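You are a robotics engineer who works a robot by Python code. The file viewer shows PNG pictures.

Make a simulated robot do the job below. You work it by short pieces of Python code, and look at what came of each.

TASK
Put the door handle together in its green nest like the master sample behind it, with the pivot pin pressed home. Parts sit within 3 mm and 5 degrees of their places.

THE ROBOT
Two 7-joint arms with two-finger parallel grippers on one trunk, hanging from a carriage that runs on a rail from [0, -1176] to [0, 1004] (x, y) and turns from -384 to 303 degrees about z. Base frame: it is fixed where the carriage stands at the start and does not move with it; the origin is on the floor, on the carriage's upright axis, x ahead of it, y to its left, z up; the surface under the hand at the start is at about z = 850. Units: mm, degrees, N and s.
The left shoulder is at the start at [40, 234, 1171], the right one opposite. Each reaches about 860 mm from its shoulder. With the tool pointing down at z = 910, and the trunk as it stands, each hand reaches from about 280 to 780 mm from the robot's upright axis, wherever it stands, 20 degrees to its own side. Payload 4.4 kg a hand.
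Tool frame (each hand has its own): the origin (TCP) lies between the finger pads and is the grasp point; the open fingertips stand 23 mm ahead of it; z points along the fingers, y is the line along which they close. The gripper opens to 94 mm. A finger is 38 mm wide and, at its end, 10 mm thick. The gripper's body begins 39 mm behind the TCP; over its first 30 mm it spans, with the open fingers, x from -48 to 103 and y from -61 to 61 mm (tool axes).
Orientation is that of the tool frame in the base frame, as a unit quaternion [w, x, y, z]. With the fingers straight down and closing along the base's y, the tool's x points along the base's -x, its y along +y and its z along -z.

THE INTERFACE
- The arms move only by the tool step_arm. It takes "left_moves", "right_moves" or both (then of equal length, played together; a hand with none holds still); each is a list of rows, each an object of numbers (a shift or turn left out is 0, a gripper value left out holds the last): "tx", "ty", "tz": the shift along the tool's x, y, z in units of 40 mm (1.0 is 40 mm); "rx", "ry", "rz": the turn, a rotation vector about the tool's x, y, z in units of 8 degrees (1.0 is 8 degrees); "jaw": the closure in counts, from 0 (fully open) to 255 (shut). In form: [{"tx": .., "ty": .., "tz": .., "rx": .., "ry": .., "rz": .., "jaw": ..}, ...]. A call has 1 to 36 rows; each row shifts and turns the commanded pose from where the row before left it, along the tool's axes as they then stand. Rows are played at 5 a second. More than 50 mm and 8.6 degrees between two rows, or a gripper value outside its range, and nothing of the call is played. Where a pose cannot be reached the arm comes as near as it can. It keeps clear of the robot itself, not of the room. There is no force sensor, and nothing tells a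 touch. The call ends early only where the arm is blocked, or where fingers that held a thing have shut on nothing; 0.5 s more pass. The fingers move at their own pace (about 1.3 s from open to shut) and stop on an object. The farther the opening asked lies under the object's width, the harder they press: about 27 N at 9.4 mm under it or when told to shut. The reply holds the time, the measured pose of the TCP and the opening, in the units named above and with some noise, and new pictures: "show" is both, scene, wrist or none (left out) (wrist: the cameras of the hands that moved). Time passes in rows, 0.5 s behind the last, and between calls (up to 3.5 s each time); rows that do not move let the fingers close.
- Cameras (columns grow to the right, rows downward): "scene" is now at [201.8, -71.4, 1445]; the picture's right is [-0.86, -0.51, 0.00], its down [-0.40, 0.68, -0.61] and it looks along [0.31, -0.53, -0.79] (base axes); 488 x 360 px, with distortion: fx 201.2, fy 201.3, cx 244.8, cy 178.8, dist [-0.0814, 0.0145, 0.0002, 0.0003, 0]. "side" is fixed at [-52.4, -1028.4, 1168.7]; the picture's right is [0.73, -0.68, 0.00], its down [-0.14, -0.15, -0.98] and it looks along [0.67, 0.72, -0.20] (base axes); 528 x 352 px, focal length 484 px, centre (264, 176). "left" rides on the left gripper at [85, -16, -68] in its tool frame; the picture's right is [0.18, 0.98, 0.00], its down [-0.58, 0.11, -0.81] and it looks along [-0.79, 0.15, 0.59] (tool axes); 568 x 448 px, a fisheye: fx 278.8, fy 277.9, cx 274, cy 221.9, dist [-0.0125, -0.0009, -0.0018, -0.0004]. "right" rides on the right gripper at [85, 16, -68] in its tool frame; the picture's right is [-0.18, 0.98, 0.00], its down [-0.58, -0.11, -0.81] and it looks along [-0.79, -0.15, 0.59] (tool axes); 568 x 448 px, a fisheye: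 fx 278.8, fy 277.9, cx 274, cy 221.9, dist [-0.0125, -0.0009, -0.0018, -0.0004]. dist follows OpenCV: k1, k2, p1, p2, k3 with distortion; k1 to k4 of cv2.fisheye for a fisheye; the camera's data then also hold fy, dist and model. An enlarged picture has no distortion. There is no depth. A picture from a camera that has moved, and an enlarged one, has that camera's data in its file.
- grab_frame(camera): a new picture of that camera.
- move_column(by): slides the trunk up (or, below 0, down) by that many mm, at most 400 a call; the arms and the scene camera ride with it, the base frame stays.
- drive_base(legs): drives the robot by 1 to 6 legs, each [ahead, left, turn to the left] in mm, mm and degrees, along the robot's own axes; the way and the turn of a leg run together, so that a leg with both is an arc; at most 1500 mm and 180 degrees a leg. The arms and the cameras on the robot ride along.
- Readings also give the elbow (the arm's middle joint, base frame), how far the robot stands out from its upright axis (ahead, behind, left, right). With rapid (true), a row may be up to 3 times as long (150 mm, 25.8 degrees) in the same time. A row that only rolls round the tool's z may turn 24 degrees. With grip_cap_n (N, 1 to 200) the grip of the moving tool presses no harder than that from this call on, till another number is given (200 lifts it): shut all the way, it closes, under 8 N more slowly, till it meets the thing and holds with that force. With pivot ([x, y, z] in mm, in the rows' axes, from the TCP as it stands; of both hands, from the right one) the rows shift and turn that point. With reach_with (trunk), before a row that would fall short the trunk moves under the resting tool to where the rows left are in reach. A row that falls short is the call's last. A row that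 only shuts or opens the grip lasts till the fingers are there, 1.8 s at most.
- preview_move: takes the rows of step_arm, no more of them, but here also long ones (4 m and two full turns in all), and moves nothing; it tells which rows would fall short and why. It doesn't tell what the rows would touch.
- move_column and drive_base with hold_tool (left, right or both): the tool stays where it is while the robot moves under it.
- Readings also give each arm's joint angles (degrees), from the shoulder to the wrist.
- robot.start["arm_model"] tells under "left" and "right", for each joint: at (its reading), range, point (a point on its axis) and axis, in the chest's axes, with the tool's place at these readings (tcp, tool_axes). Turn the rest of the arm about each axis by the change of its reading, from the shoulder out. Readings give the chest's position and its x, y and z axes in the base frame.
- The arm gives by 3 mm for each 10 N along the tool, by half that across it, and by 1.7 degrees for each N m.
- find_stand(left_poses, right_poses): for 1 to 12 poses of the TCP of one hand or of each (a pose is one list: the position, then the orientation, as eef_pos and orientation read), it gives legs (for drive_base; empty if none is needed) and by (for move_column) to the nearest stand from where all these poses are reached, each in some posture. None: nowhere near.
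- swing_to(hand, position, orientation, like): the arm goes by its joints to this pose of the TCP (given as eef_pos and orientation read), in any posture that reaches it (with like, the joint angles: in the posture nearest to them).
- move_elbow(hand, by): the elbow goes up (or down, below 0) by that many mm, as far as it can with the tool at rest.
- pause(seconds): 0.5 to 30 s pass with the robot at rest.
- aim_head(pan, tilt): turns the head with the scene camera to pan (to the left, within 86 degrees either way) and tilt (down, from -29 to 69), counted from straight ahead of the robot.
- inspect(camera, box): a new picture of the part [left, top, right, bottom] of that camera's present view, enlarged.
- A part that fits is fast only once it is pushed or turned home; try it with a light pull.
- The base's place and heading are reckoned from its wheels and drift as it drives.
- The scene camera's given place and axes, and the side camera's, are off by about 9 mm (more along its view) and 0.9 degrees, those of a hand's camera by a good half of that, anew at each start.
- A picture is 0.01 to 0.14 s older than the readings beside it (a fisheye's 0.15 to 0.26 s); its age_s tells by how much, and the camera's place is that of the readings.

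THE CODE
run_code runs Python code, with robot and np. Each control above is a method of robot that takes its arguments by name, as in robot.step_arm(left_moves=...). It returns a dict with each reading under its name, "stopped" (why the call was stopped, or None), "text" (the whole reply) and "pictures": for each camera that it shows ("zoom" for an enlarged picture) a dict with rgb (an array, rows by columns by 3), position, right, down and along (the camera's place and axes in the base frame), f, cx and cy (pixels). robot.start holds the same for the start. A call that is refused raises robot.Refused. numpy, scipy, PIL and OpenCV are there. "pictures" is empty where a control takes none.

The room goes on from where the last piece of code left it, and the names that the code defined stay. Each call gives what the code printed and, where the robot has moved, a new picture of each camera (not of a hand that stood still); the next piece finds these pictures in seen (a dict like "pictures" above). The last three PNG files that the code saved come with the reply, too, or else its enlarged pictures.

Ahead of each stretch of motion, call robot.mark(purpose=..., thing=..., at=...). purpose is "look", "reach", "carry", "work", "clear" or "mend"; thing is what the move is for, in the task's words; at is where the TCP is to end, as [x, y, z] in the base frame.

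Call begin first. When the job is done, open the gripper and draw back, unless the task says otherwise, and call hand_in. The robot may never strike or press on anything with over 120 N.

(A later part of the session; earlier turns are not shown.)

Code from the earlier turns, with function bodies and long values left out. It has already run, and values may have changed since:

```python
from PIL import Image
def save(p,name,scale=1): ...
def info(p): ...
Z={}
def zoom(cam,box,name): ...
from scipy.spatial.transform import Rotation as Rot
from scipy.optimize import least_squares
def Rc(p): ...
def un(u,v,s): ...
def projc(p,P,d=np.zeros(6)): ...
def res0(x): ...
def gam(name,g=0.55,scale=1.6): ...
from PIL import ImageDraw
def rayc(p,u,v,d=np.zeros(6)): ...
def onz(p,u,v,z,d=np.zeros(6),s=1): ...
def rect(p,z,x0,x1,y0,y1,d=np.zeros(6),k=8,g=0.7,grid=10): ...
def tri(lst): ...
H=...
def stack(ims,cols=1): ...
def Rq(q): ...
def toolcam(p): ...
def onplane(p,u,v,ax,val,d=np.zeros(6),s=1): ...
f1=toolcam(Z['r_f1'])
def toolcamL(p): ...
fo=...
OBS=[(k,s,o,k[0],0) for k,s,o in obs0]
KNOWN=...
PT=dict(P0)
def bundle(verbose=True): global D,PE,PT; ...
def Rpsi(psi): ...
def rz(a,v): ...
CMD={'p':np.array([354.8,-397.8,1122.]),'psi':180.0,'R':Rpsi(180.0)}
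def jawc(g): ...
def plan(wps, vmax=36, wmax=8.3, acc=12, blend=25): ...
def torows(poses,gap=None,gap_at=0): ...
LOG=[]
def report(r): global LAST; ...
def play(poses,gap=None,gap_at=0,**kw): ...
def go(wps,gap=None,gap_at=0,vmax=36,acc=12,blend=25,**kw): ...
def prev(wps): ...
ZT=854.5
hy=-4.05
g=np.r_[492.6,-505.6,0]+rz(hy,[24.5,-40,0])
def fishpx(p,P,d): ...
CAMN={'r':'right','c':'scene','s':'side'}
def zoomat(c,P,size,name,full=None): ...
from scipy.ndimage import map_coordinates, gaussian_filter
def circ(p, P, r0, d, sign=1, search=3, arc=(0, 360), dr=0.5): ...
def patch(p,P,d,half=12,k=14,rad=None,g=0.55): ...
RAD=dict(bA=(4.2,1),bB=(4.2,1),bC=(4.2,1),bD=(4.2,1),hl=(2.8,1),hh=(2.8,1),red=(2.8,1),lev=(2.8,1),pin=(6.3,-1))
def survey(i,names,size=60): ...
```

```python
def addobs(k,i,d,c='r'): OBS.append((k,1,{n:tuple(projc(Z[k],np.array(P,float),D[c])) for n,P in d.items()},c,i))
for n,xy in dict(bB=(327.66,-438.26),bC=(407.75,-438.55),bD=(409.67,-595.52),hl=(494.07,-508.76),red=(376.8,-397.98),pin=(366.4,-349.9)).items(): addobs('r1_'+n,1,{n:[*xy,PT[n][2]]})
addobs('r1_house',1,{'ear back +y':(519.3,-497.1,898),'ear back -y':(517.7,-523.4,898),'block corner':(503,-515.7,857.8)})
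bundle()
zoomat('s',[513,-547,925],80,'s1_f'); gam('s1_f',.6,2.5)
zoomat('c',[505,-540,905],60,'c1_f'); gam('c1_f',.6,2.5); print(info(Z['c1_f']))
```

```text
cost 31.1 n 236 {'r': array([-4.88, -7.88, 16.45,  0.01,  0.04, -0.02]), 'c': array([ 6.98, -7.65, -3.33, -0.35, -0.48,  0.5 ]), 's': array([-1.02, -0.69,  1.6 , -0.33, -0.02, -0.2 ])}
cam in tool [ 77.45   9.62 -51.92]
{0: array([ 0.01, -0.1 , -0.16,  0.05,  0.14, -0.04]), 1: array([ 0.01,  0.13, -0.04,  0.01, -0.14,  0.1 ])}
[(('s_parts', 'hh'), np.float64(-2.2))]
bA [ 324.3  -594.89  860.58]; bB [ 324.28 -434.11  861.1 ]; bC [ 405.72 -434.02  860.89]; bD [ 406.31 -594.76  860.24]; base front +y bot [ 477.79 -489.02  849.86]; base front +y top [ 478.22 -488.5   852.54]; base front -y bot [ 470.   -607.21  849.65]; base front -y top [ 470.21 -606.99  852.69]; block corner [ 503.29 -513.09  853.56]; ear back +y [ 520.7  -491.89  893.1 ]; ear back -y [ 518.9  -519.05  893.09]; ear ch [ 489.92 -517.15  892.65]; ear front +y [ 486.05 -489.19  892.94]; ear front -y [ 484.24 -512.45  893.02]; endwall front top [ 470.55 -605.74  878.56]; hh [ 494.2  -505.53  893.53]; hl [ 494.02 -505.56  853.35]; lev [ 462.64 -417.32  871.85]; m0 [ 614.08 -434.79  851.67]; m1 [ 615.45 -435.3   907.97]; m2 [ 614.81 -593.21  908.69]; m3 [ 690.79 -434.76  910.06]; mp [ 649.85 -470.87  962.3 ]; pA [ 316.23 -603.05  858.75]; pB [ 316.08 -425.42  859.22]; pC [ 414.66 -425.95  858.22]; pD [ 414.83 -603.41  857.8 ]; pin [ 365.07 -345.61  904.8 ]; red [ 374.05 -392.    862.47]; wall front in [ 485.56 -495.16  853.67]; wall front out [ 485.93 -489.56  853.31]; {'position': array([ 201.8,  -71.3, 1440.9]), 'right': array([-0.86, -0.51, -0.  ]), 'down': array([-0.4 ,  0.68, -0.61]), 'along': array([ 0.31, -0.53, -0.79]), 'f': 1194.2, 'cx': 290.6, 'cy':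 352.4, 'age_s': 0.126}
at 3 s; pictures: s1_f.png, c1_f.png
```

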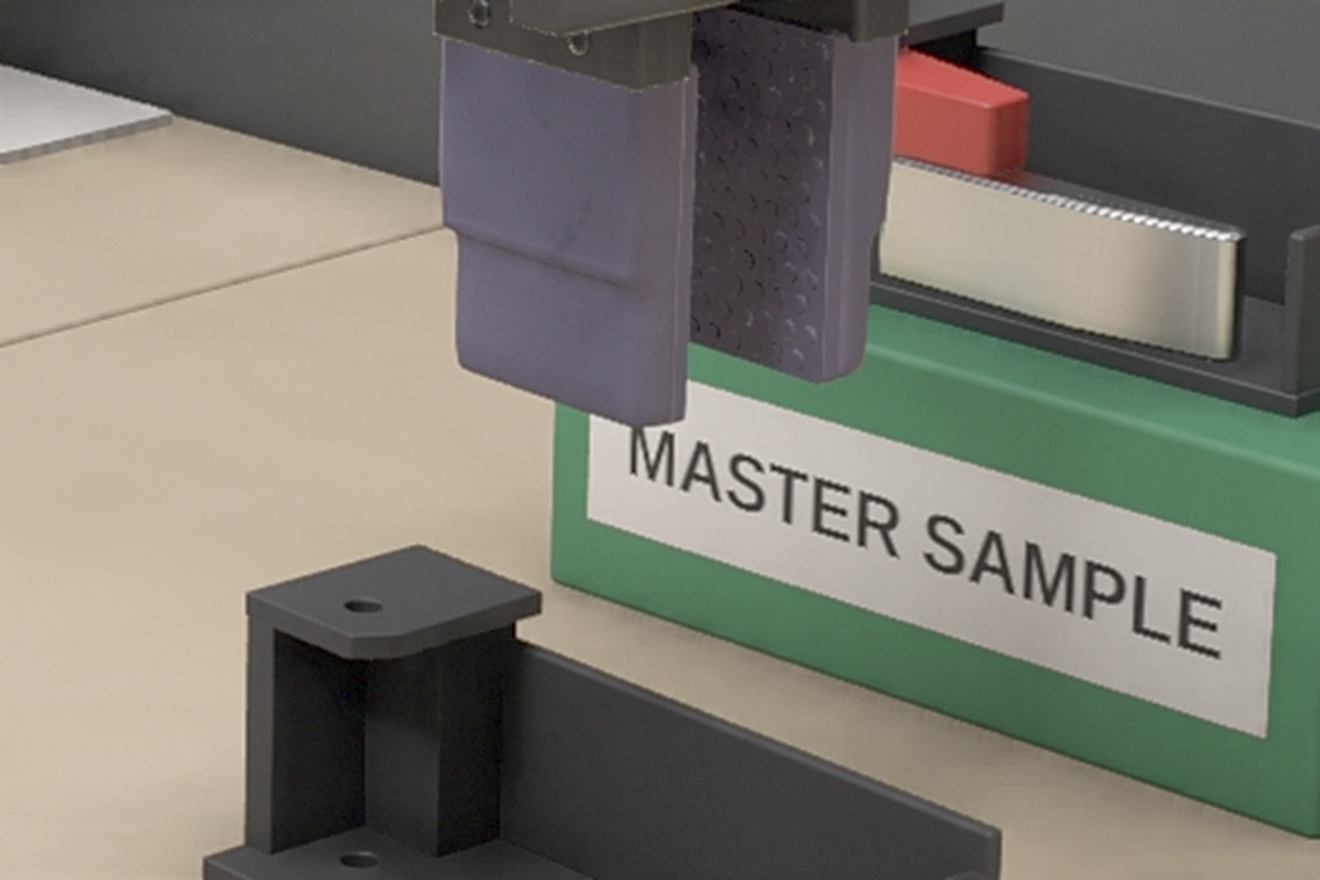

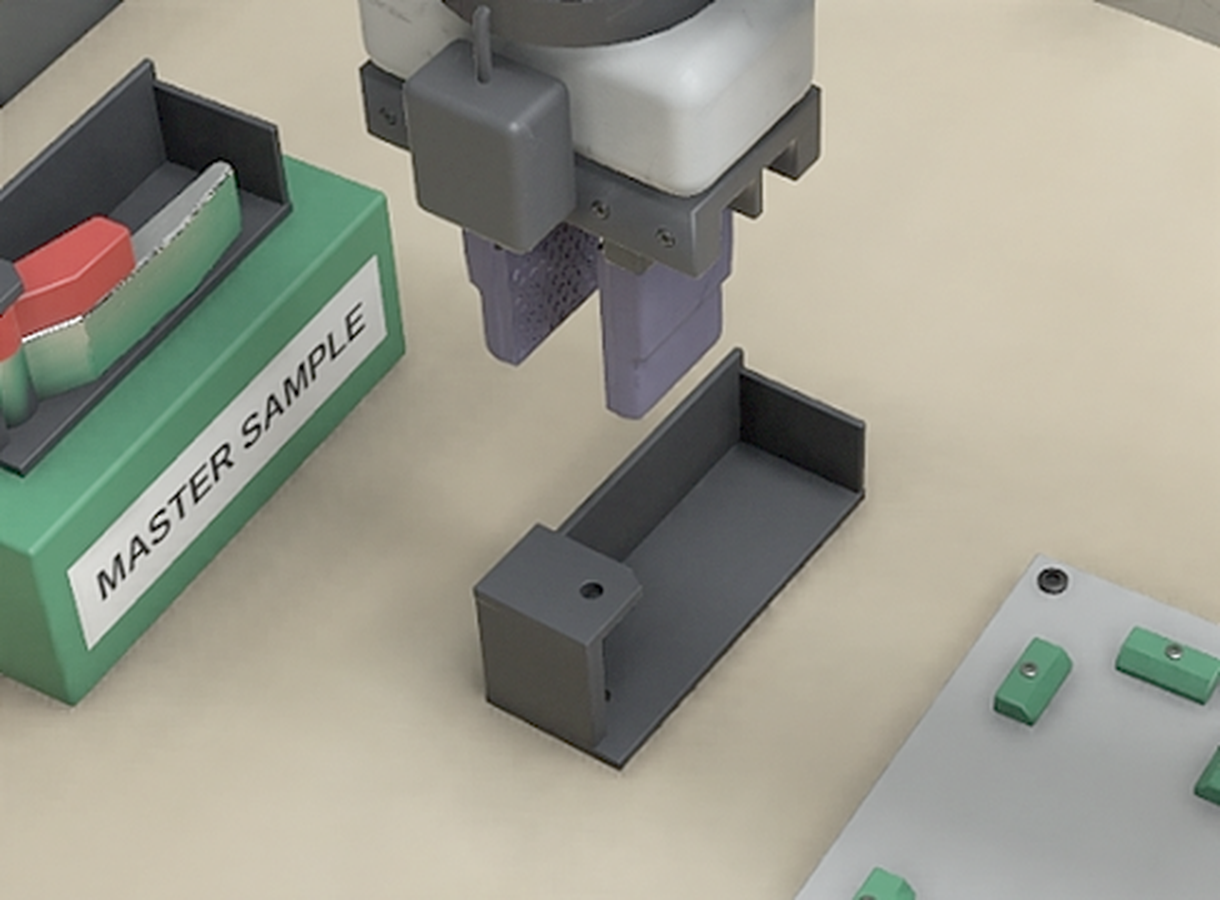

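```python
import inspect as _i
def toolpose(p):   # TCP pose that goes with a hand picture
    R=Rc(p)@Rc(f1).T; return p['position']-R@f1['position'],R
tp1,R1=toolpose(Z['r1_house']); print(tp1)
KNOWN+= [('s1_f',2.5,(686,417),tp1+R1@[19,12.85,23],'s'),('s1_f',2.5,(820,382),tp1+R1@[18.7,-12.85,23],'s')]
OBS.append(('s1_f',2.5,{'hh':(363,606),'hl':(358,860),'m0':(552,580)},'s',0))
LEVEL=[['bA','bB','bC','bD'],['pA','pB','pC','pD'],['base front +y bot','base front -y bot','m0'],['m1','m2','m3'],['hh','ear back +y','ear back -y','ear front +y','ear front -y']]
SAME=[('hh','hl')]
def bundle(verbose=True):
    global D,PT,PE
    cnt={}
    for k,s,o,c,i in OBS:
        for n in o: cnt.setdefault(n,set()).add((c,i))
    nm=sorted(n for n in cnt if len(cnt[n])>1); ix={n:i for i,n in enumerate(nm)}
    ids=sorted({i for k,s,o,c,i in OBS if c=='r'}); ni=len(ids)
    def f(x,lab=False):
        d={'r':x[:6],'c':x[6:12],'s':x[12:18]}; pe=x[18:18+6*ni].reshape(-1,6); P=x[18+6*ni:].reshape(-1,3); out=[];L=[]
        for k,s,o,c,i in OBS:
            nn=[n for n in o if n in ix]
            if not nn: continue
            dd=d[c]+(pe[ids.index(i)] if c=='r' else 0)
            Q=P[[ix[n] for n in nn]]
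            dist=np.linalg.norm(Q-Z[k]['position'],axis=1)
            sig=np.hypot(0.6,0.15*Z[k]['f']/dist)*np.array([1 if (len(n)<=3 and n[0] not in 'pm') or n in('pin','mp') else 2.5 for n in nn])
            e=(projc(Z[k],Q,dd)-np.array([un(*o[n],s) for n in nn]))/sig[:,None]; out+=list(e.ravel()); L+=[(k,n) for n in nn for _ in 'uv']
        for k,s,uv,Q,c in KNOWN: out+=list((projc(Z[k],Q,d[c])-un(*uv,s))/2); L+=[(k,'known')]*2
        for p,uv,(a,b,c) in fo['R']: out+=list((projc(p,[a*18.3,b*47,23-c*49.8],d['r'])-un(*uv,1.6))/2); L+=[('fing',(a,b,c))]*2
        if lab: return np.array(out),L
        for gl in LEVEL:
            z=P[[ix[n] for n in gl if n in ix],2]; out+=list((z-z.mean())/.15)
        for a,b in SAME:
            if a in ix and b in ix: out+=list((P[ix[a],:2]-P[ix[b],:2])/.1)
        out+=list(x[:3]/10)+list(x[3:6]/.5)+list(x[6:9]/9)+list(x[9:12]/.9)+list(x[12:15]/9)+list(x[15:18]/.9)+list((pe/[.35,.35,.35,.12,.12,.12]).ravel())
        return np.array(out)
    x0=np.r_[D['r'],D['c'],D['s'],np.zeros(6*ni),np.concatenate([PT.get(n,np.array([420,-500,860.])) for n in nm])]
    s=least_squares(f,x0,loss='soft_l1',f_scale=2,max_nfev=12)
    D={'r':s.x[:6],'c':s.x[6:12],'s':s.x[12:18]}; PE=dict(zip(ids,s.x[18:18+6*ni].reshape(-1,6))); PT.update(zip(nm,s.x[18+6*ni:].reshape(-1,3)))
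    if verbose:
        print('cost',round(s.cost,1),'n',len(s.fun),D); print('cam in tool',f1['position']+Rc(f1)@D['r'][:3]); print(PE)
        e,L=f(s.x,True); print([(l,round(float(v),1)) for l,v in zip(L,e) if abs(v)>2])
        for n in nm: print(n,PT[n],end='; ')
bundle()
stack([rect(Z['r1_house'],z,465,530,-620,-480,D['r']+PE[1],k=8,g=.5) for z in (853.3,883.5,893.3)]).save('b.png')
```

```text
[ 512.67 -546.36  959.39]
cost 56.7 n 267 {'r': array([-4.83, -7.85, 16.42,  0.02,  0.03, -0.03]), 'c': array([ 6.97, -7.65, -3.32, -0.35, -0.47,  0.49]), 's': array([-1.01, -0.69,  1.61, -0.33, -0.02, -0.24])}
cam in tool [ 77.44   9.66 -51.96]
{0: array([ 0.02, -0.03, -0.08,  0.06,  0.15, -0.04]), 1: array([ 0.04,  0.08, -0.03,  0.  , -0.15,  0.09])}
[(('s_parts', 'hh'), -2.4)]
bA [ 324.3  -594.91  860.67]; bB [ 324.28 -434.11  860.89]; bC [ 405.73 -434.02  860.77]; bD [ 406.4  -594.78  860.5 ]; base front +y bot [ 477.77 -489.03  850.15]; base front +y top [ 478.22 -488.51  852.54]; base front -y bot [ 469.98 -607.21  850.02]; base front -y top [ 470.21 -607.    852.7 ]; block corner [ 503.29 -513.09  853.55]; ear back +y [ 520.69 -491.89  893.15]; ear back -y [ 518.9  -519.05  893.15]; ear ch [ 489.92 -517.15  892.65]; ear front +y [ 486.04 -489.19  893.11]; ear front -y [ 484.23 -512.44  893.13]; endwall front top [ 470.55 -605.74  878.57]; hh [ 494.12 -505.52  893.41]; hl [ 494.07 -505.53  853.28]; lev [ 462.63 -417.32  871.84]; m0 [ 614.15 -434.87  850.87]; m1 [ 615.41 -435.29  908.45]; m2 [ 614.8  -593.2   908.83]; m3 [ 690.82 -434.76  909.42]; mp [ 649.83 -470.84  962.28]; pA [ 316.24 -603.06  858.55]; pB [ 316.1  -425.43  858.71]; pC [ 414.64 -425.94  858.44]; pD [ 414.82 -603.4   858.29]; pin [ 365.09 -345.62  904.74]; red [ 374.07 -392.02  862.42]; wall front in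 [ 485.56 -495.16  853.67]; wall front out [ 485.93 -489.56  853.31];
at 3 s; pictures: b.png
```

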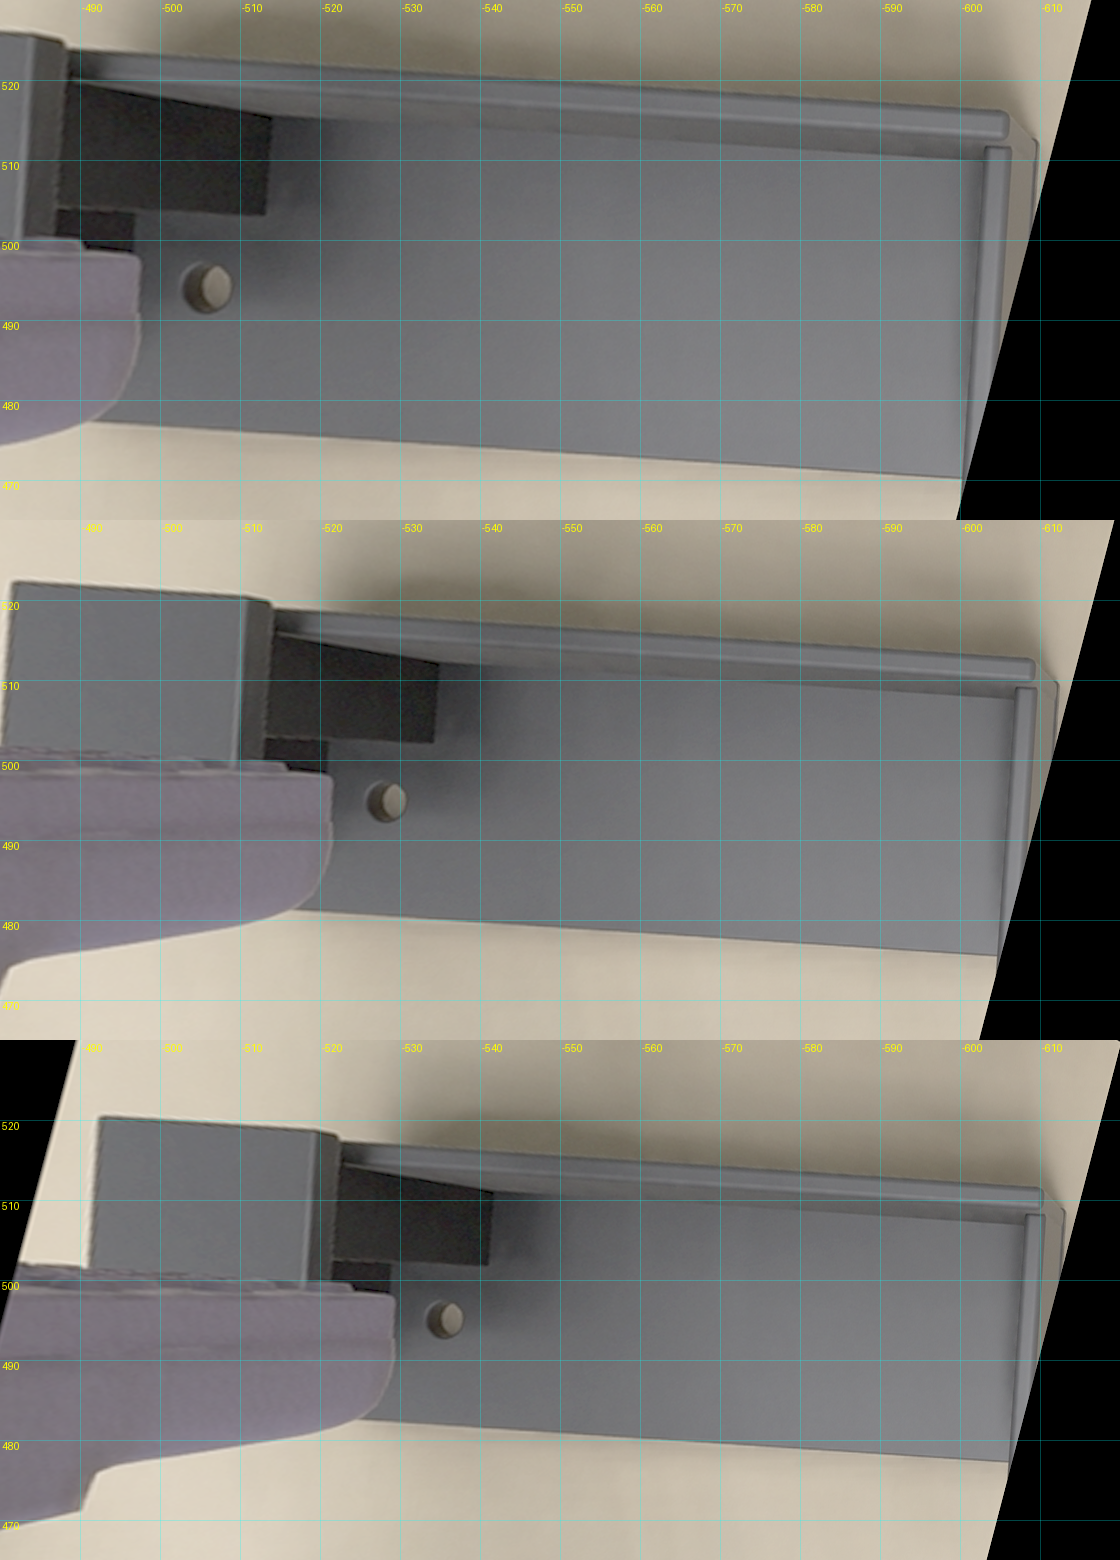

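```python
print(info(seen['right']))
ZT=850.
robot.mark(purpose='reach',thing='door handle housing',at=[515.6,-546,887])
r=go([[516.3,-546,888,266.1]],vmax=25,acc=10)
def grip(gap,n=1,**kw):
    r=robot.step_arm(right_moves=[{'jaw':jawc(gap)}]+[{}]*(n-1),**kw); report(r); return r
zoom('right',[215,100,415,300],'r2_house'); print(toolpose(Z['r2_house'])[0]); gam('r2_house',.5)
zoomat('s',[505,-547,875],88,'s2_f'); gam('s2_f',.6,2)
```

```text
{'position': array([ 491.3, -630.4, 1027.1]), 'right': array([-0.97,  0.25,  0.  ]), 'down': array([0.15, 0.57, 0.81]), 'along': array([ 0.2 ,  0.78, -0.59]), 'f': 278.8, 'cx': 274.0, 'cy': 221.9, 'fy': 277.9, 'dist': array([-0.01, -0.  , -0.  , -0.  ]), 'model': 'fisheye', 'age_s': 0.205}
t 4.7 stopped None pos [ 516.3 -545.5  887.8] err [ 0.   0.5 -0.2] rot err [0.09 0.24 0.01] gap 25.7 j [48.4, 64.6, -48.5, 79.0, 73.4, -89.5, -77.9] elbow [188.5, -562.7, 1060.8] chest [0.1, 0.5, 1167.2]
[ 514.24 -546.43  886.57]
at 5 s; pictures: scene, right, side, r2_house.png, s2_f.png
```

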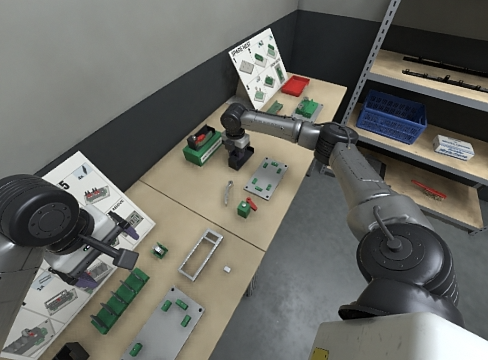

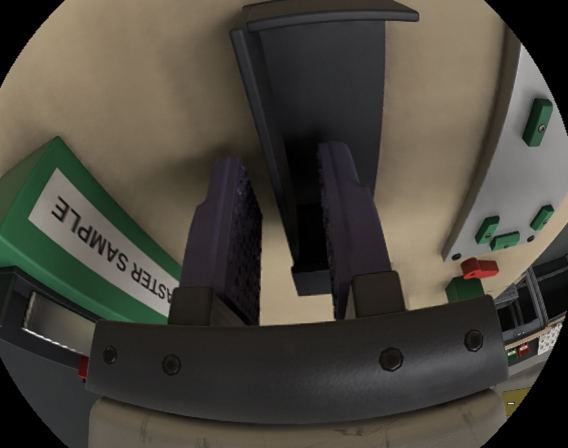

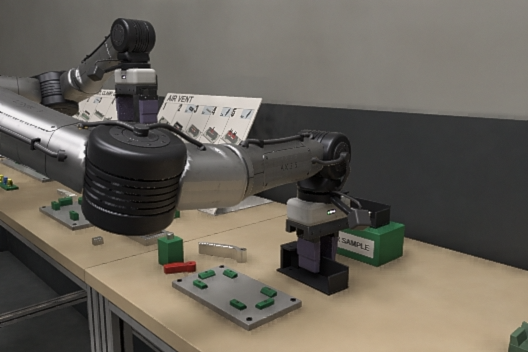

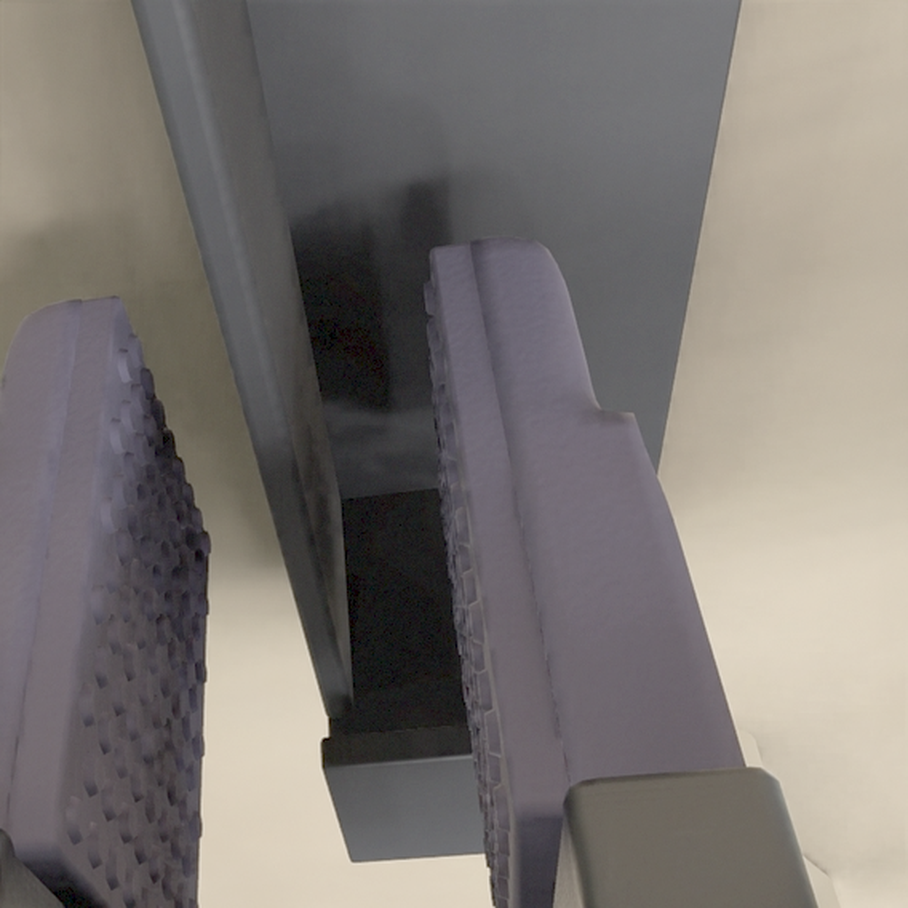

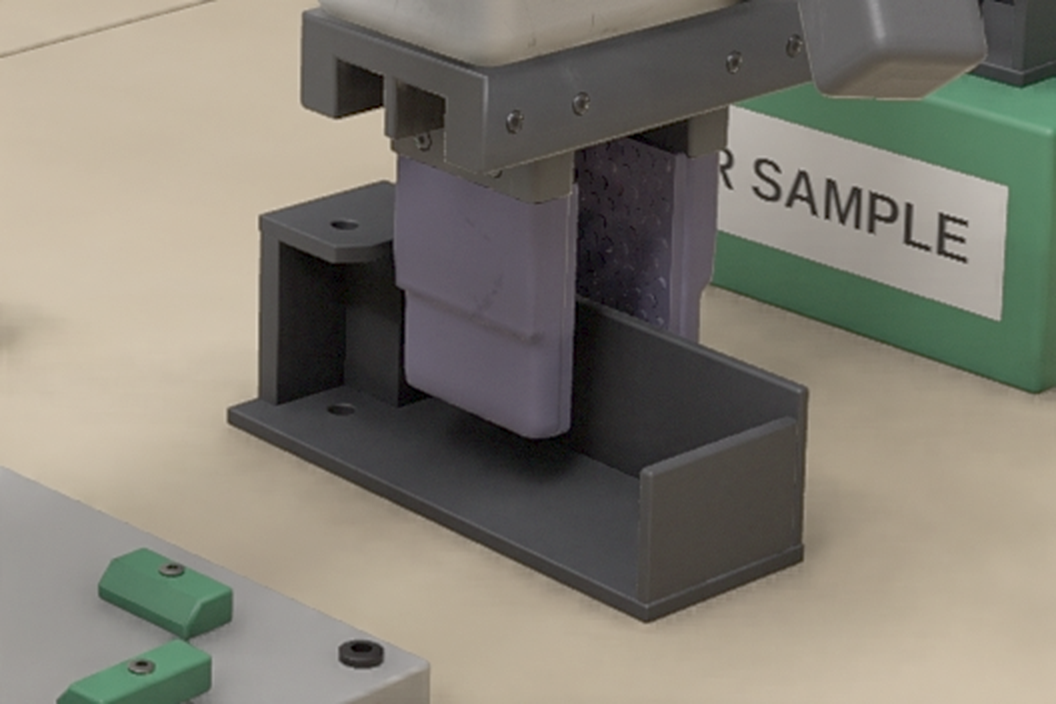

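```python
grip(0)
robot.mark(purpose='carry',thing='door handle housing',at=[385.2,-510.2,896])
r=go([[516.3,-546,928,266.1],[385.6,-510.2,930,270],[385.6,-510.2,908,270]],blend=20,vmax=32)
zoomat('s',[365,-514,875],130,'s3_f'); gam('s3_f',.6,2.2)
```

```text
t 5.7 stopped None pos [ 516.3 -545.5  888.1] err [0.  0.5 0.1] rot err [-0.08 -0.08  0.01] gap 2.8 j [48.3, 64.7, -48.5, 79.2, 73.1, -89.4, -77.7] elbow [189.1, -559.9, 1061.2] chest [0.1, 0.5, 1167.2]
t 8.0 stopped None pos [ 385.7 -509.6  907.4] err [ 0.1  0.6 -0.6] rot err [ 0.16 -0.16 -0.24] gap 2.7 j [34.3, 87.0, -48.5, 110.5, 82.7, -77.6, -66.6] elbow [80.4, -609.2, 1143.6] chest [-0.0, 0.5, 1167.2]
at 8 s; pictures: scene, right, side, s3_f.png
```

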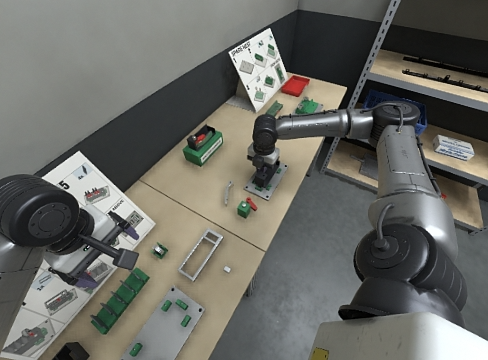

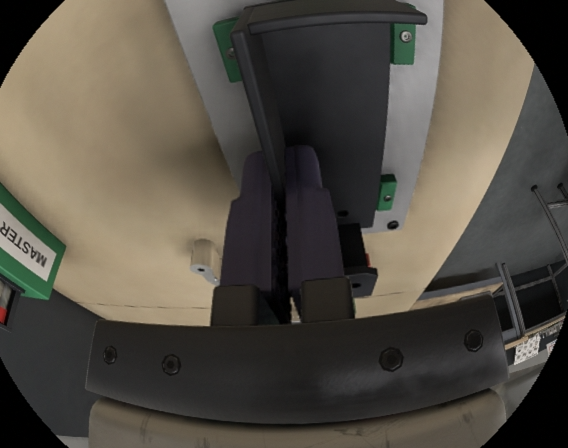

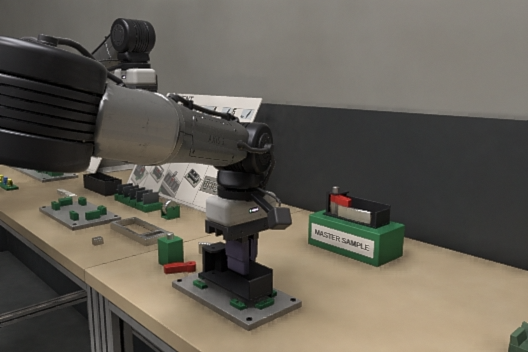

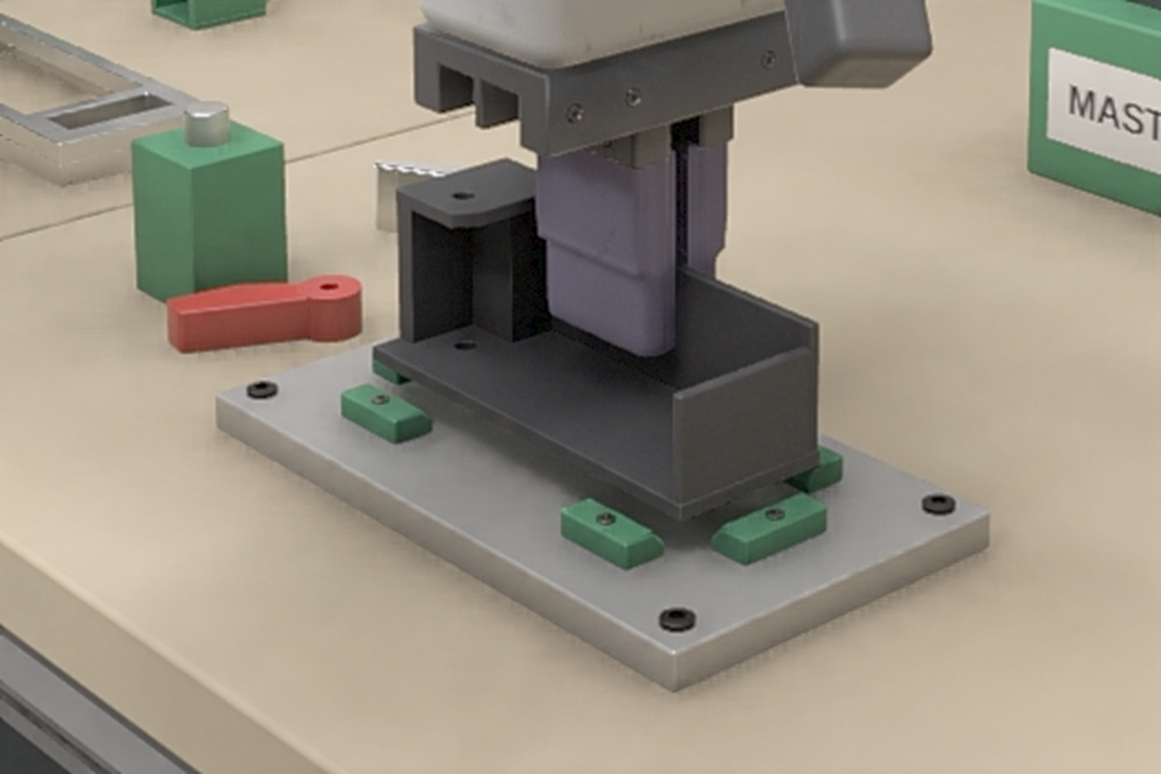

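```python
h0=np.r_[PT['hh'][:2],850]
HM={n:rz(3.9,PT[n]-h0) for n in list(H)+['hh','hl'] if n in PT}
for n in HM: print(n,HM[n])
so={'hh':(463,195),'hl':(465,345),'base front +y top':(373,347),'base front -y top':(678,505),'base front -y bot':(679,519),'endwall front top':(679,394),'ear front +y':(398,189),'ear back +y':(508,158),'ear front -y':(448,214),'block corner':(515,340)}
def fitpose(model,obs,x0,prior=None):
    def f(x):
        R=Rot.from_rotvec(np.radians(x[3:])).as_matrix(); out=[]
        for p,s,d,o,sig in obs:
            for n,uv in o.items(): out+=list((projc(p,x[:3]+R@model[n],d)-un(*uv,s))/sig)
        if prior is not None: out+=list((x-x0)/prior)
        return np.array(out)
    s=least_squares(f,np.array(x0,float)); return s.x,s.fun
print(fitpose(HM,[(Z['s3_f'],2.2,D['s'],so,.7)],[361,-471,870,0,0,0],[2,2,1,3,3,3]))
for n,uv in dict(bA=(677,616),bB=(261,387),bD=(938,501),red=(329,287),pin=(208,107)).items(): print(n,projc(Z['s3_f'],PT[n],D['s'])-un(*uv,2.2))
zoom('right',[320,165,420,305],'r3_a'); gam('r3_a',.5)
zoom('right',[205,0,435,130],'r3_b'); gam('r3_b',.5)
print(toolpose(Z['r3_a'])[0])
zoomat('c',[365,-500,875],60,'c3'); gam('c3',.6,2.5)
```

```text
base front +y top [-17.02  15.89   2.54]
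base front +y bot [-17.43  15.34   0.15]
base front -y top [ -16.95 -102.87    2.7 ]
base front -y bot [ -17.17 -103.1     0.02]
endwall front top [ -16.7  -101.59   28.57]
ear front +y [-9.17 15.74 43.11]
ear back +y [25.59 15.41 43.15]
ear back -y [ 25.65 -11.82  43.15]
ear front -y [-9.39 -7.58 43.13]
ear ch [ -3.4  -11.89  42.65]
block corner [ 9.67 -6.93  3.55]
wall front in [-9.25  9.76  3.67]
wall front out [-9.25 15.36  3.31]
hh [ 0.    0.   43.41]
hl [-0.05 -0.01  3.28]
(array([ 361.15, -471.21,  870.92,    0.2 ,    0.01,   -0.39]), array([ 0.18,  0.32,  0.37, -0.14,  0.94, -0.3 ,  0.92,  0.09,  0.22,
       -1.43, -1.59,  1.23, -0.72, -0.22, -0.74, -0.01,  2.  , -0.32,
       -1.61,  1.13,  0.07, -0.11,  0.92,  0.07,  0.  , -0.13]))
bA [-0.21  1.3 ]
bB [1.16 1.06]
bD [0.37 0.85]
red [0.98 0.19]
pin [-0.2   1.16]
[ 385.07 -510.62  909.47]
at 8 s; pictures: r3_a.png, r3_b.png, c3.png
```

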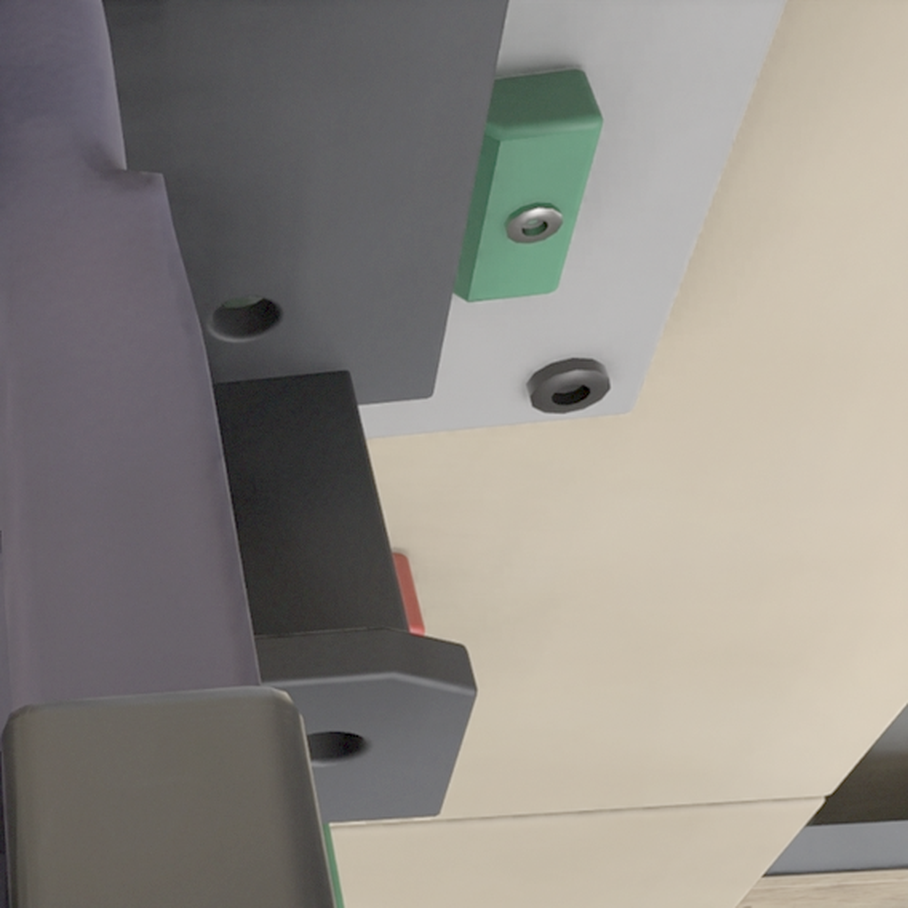

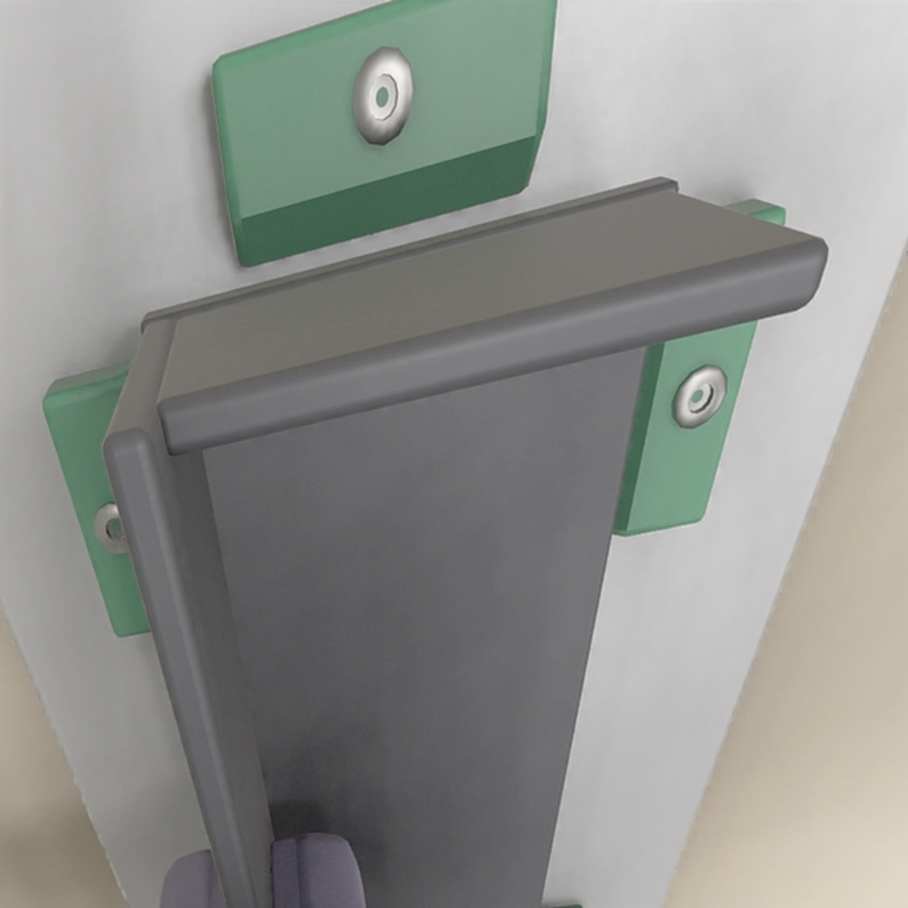

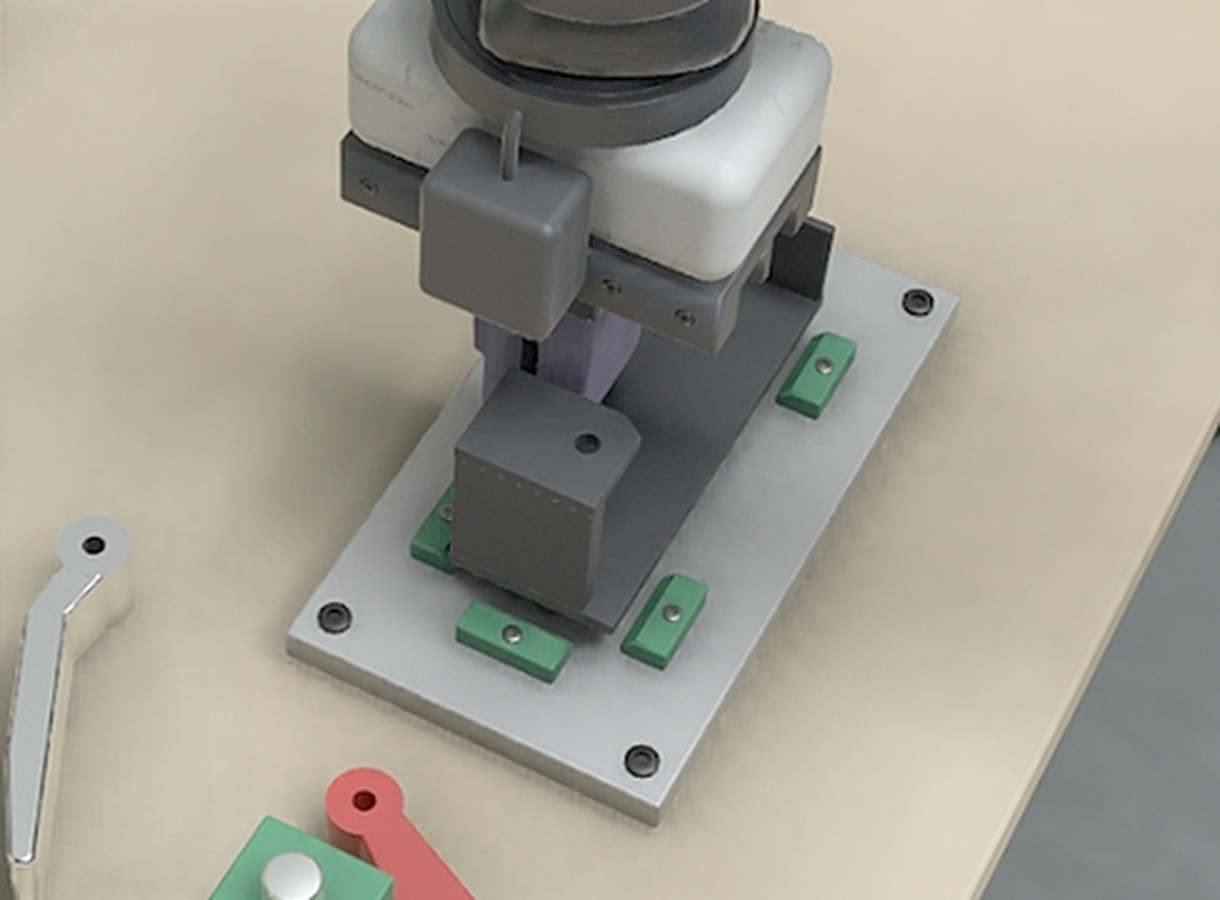

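```python
for n,uv in dict(e0=(382,96),f0=(699,396),k0=(118,528)).items(): print(n,onz(Z['r3_b'],*uv,866.5,D['r'],1.6))
for n,uv in dict(cf=(678,182),cb=(141,323)).items(): print(n,onz(Z['r3_b'],*uv,873.5,D['r'],1.6))
for n,uv in dict(blk1=(244,267),blk2=(527,191)).items(): print(n,onz(Z['r3_b'],*uv,861.5,D['r'],1.6))
print('f1',onz(Z['r3_a'],534,225,866.5,D['r'],1.6),'bB',onz(Z['r3_a'],570,390,861.5,D['r'],1.6),'hl',onz(Z['r3_a'],245,319,875,D['r'],1.6),'c',onz(Z['r3_a'],434,398,875,D['r'],1.6))
for n,uv in dict(e0=(355,653),f0=(360,524),k0=(477,733),f1=(645,453),k1=(721,684),e1=(764,562)).items(): print(n,onz(Z['r_nest'],*uv,866,D['r']+PE[0],1.6))
```

```text
e0 [ 364.97 -583.74  866.5 ]
f0 [ 334.55 -559.46  866.5 ]
k0 [ 395.08 -559.29  866.5 ]
cf [ 343.17 -575.65  873.5 ]
cb [ 386.71 -575.77  873.5 ]
blk1 [ 377.58 -575.94  861.5 ]
blk2 [ 351.87 -575.87  861.5 ]
f1 [ 334.27 -470.29  866.5 ] bB [ 323.89 -434.78  861.5 ] hl [ 361.15 -472.36  875.  ] c [ 343.31 -456.55  875.  ]
e0 [ 365.39 -583.11  866.  ]
f0 [ 335.35 -558.74  866.  ]
k0 [ 395.24 -558.91  866.  ]
f1 [ 335.13 -471.26  866.  ]
k1 [ 395.33 -471.31  866.  ]
e1 [ 365.3  -447.02  866.  ]
at 8 s; pictures: none, as the robot has not moved
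```

```python
robot.mark(purpose='carry',thing='door handle housing',at=[385.3,-510,895.6])
r=go([[385.4,-509.9,895.6,270.2]],vmax=5,acc=3)
zoomat('s',[365,-514,875],130,'s4_f'); gam('s4_f',.6,2.2)
zoom('right',[320,165,420,305],'r4_a'); gam('r4_a',.5)
zoom('right',[205,0,435,130],'r4_b'); gam('r4_b',.5)
```

```text
t 9.1 stopped None pos [ 385.  -509.5  900.6] err [-0.4  0.4  5. ] rot err [-0.32 -0.   -0.04] gap 2.7 j [33.8, 86.5, -48.8, 110.3, 81.5, -77.1, -66.6] elbow [83.3, -607.6, 1138.1] chest [0.3, 0.6, 1167.4]
at 9 s; pictures: scene, right, side, s4_f.png, r4_a.png, r4_b.png
```

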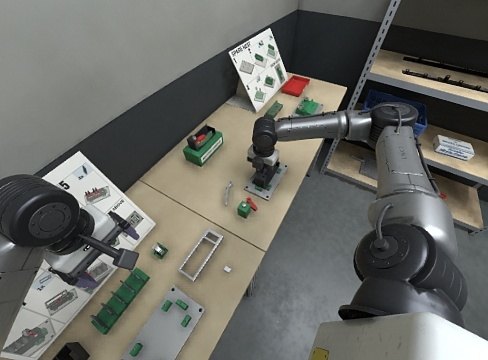

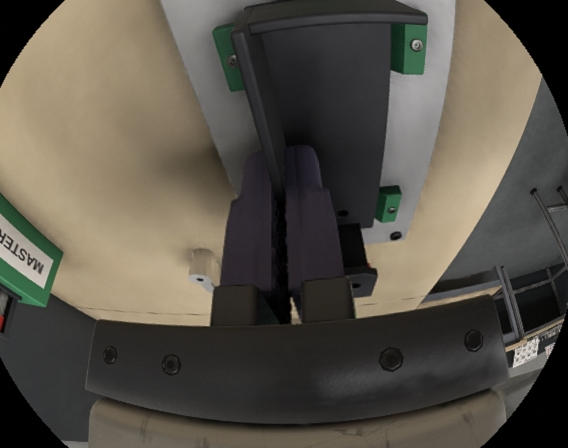

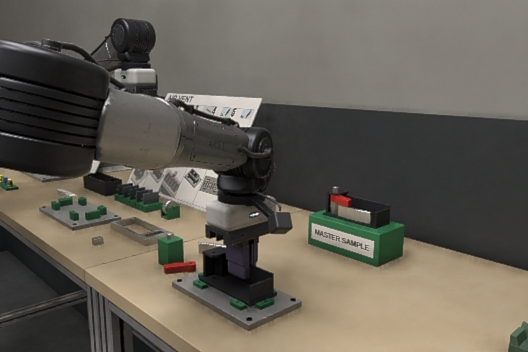

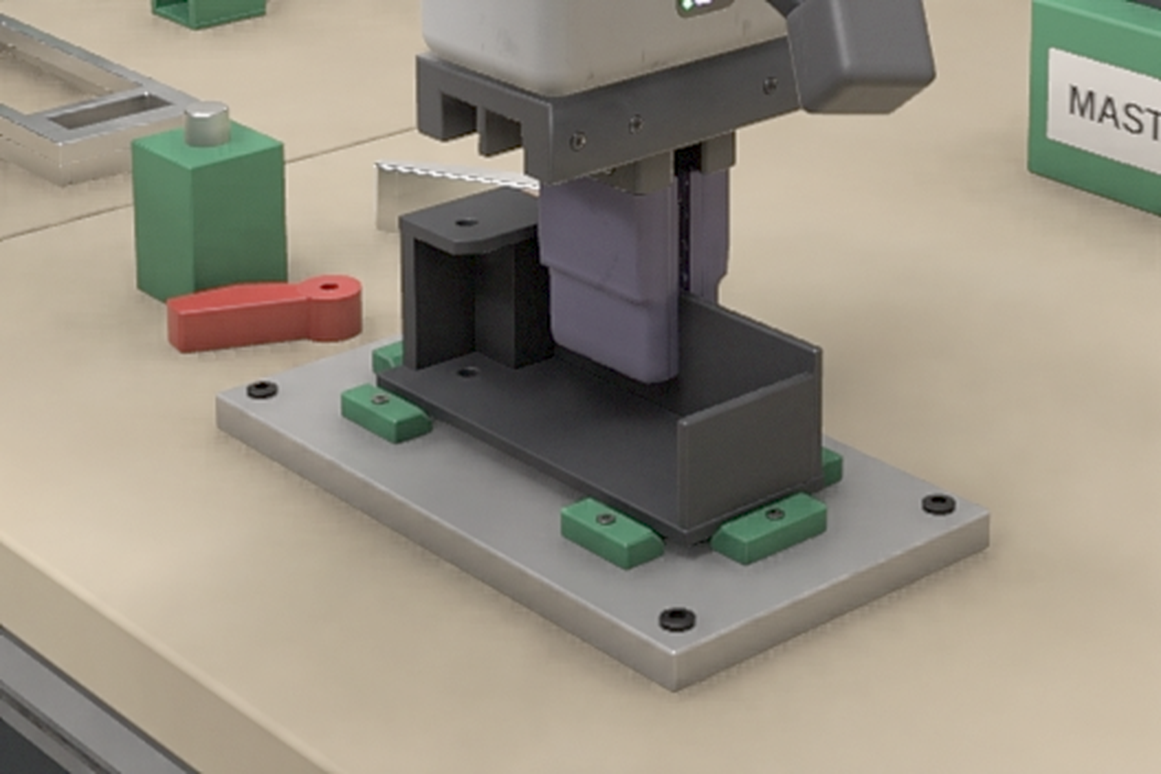

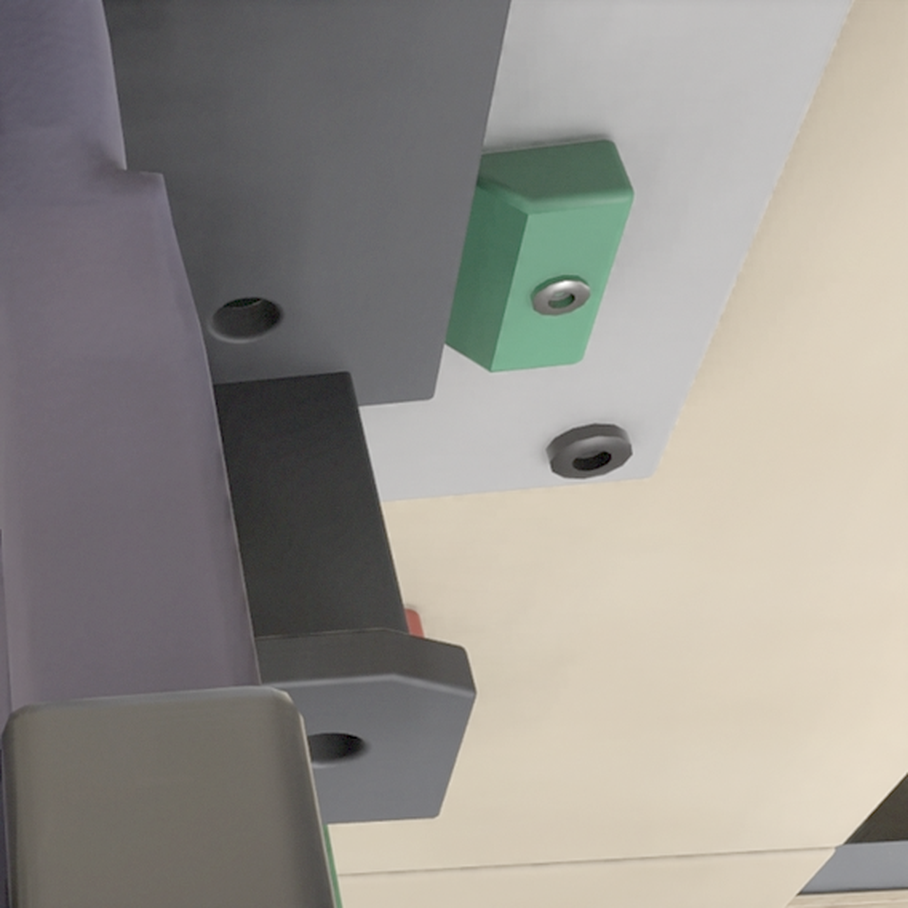

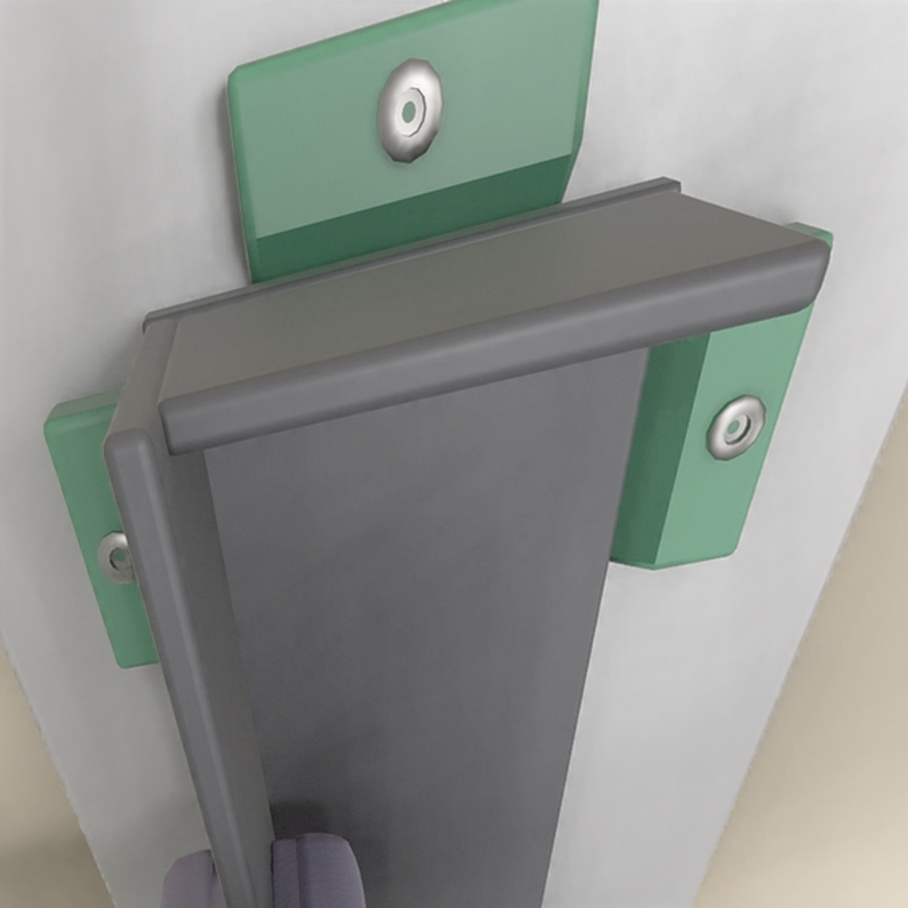

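```python
so={'hh':(466,222),'hl':(468,372),'base front +y top':(377,374),'base front -y top':(683,531),'endwall front top':(683,420),'ear front +y':(400,216),'ear back +y':(511,185),'ear front -y':(452,241),'block corner':(518,367)}
print(fitpose(HM,[(Z['s4_f'],2.2,D['s'],so,.7)],[361,-471,862,0,0,0],[2,2,2,3,3,3]))
print(toolpose(Z['r4_a'])[0],toolpose(seen['right'])[0])
for n,uv in dict(e0=(409,111),f0=(736,428),k0=(122,557)).items(): print(n,onz(Z['r4_b'],*uv,866.5,D['r'],1.6))
for z in (864,866):
  for n,uv in dict(cf=(680,182),cb=(142,323)).items(): print(n,onz(Z['r4_b'],*uv,z,D['r'],1.6))
print('f1',onz(Z['r4_a'],561,297,866.5,D['r'],1.6),'bB',onz(Z['r4_a'],591,456,861.5,D['r'],1.6),'hl',onz(Z['r4_a'],245,320,866,D['r'],1.6),'c',onz(Z['r4_a'],435,399,866,D['r'],1.6))
zoomat('s',[350,-570,862],60,'s4_g'); gam('s4_g',.6,2.5)
zoomat('s',[350,-462,862],60,'s4_h'); gam('s4_h',.6,2.5)
zoomat('c',[365,-480,865],40,'c4'); gam('c4',.6,2.5)
```

```text
(array([ 361.58, -471.88,  863.68,   -0.38,    0.26,   -0.17]), array([ 0.17,  0.21,  0.62, -0.24,  0.62, -0.1 ,  0.84, -0.53, -1.27,
        0.57, -0.05, -0.08, -1.13, -0.12,  1.51, -0.45, -1.43,  0.88,
        0.29, -0.44,  0.84, -0.13,  0.09, -0.06]))
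[ 385.52 -509.83  901.06] [ 385.52 -509.83  901.06]
e0 [ 364.81 -582.78  866.5 ]
f0 [ 334.57 -558.67  866.5 ]
k0 [ 394.64 -558.61  866.5 ]
cf [ 343.24 -575.27  864.  ]
cb [ 387.75 -575.1   864.  ]
cf [ 343.98 -575.53  866.  ]
cb [ 387.49 -575.36  866.  ]
f1 [ 334.4  -470.82  866.5 ] bB [ 324.19 -435.86  861.5 ] hl [ 361.27 -471.69  866.  ] c [ 343.22 -456.16  866.  ]
at 9 s; pictures: s4_g.png, s4_h.png, c4.png
```

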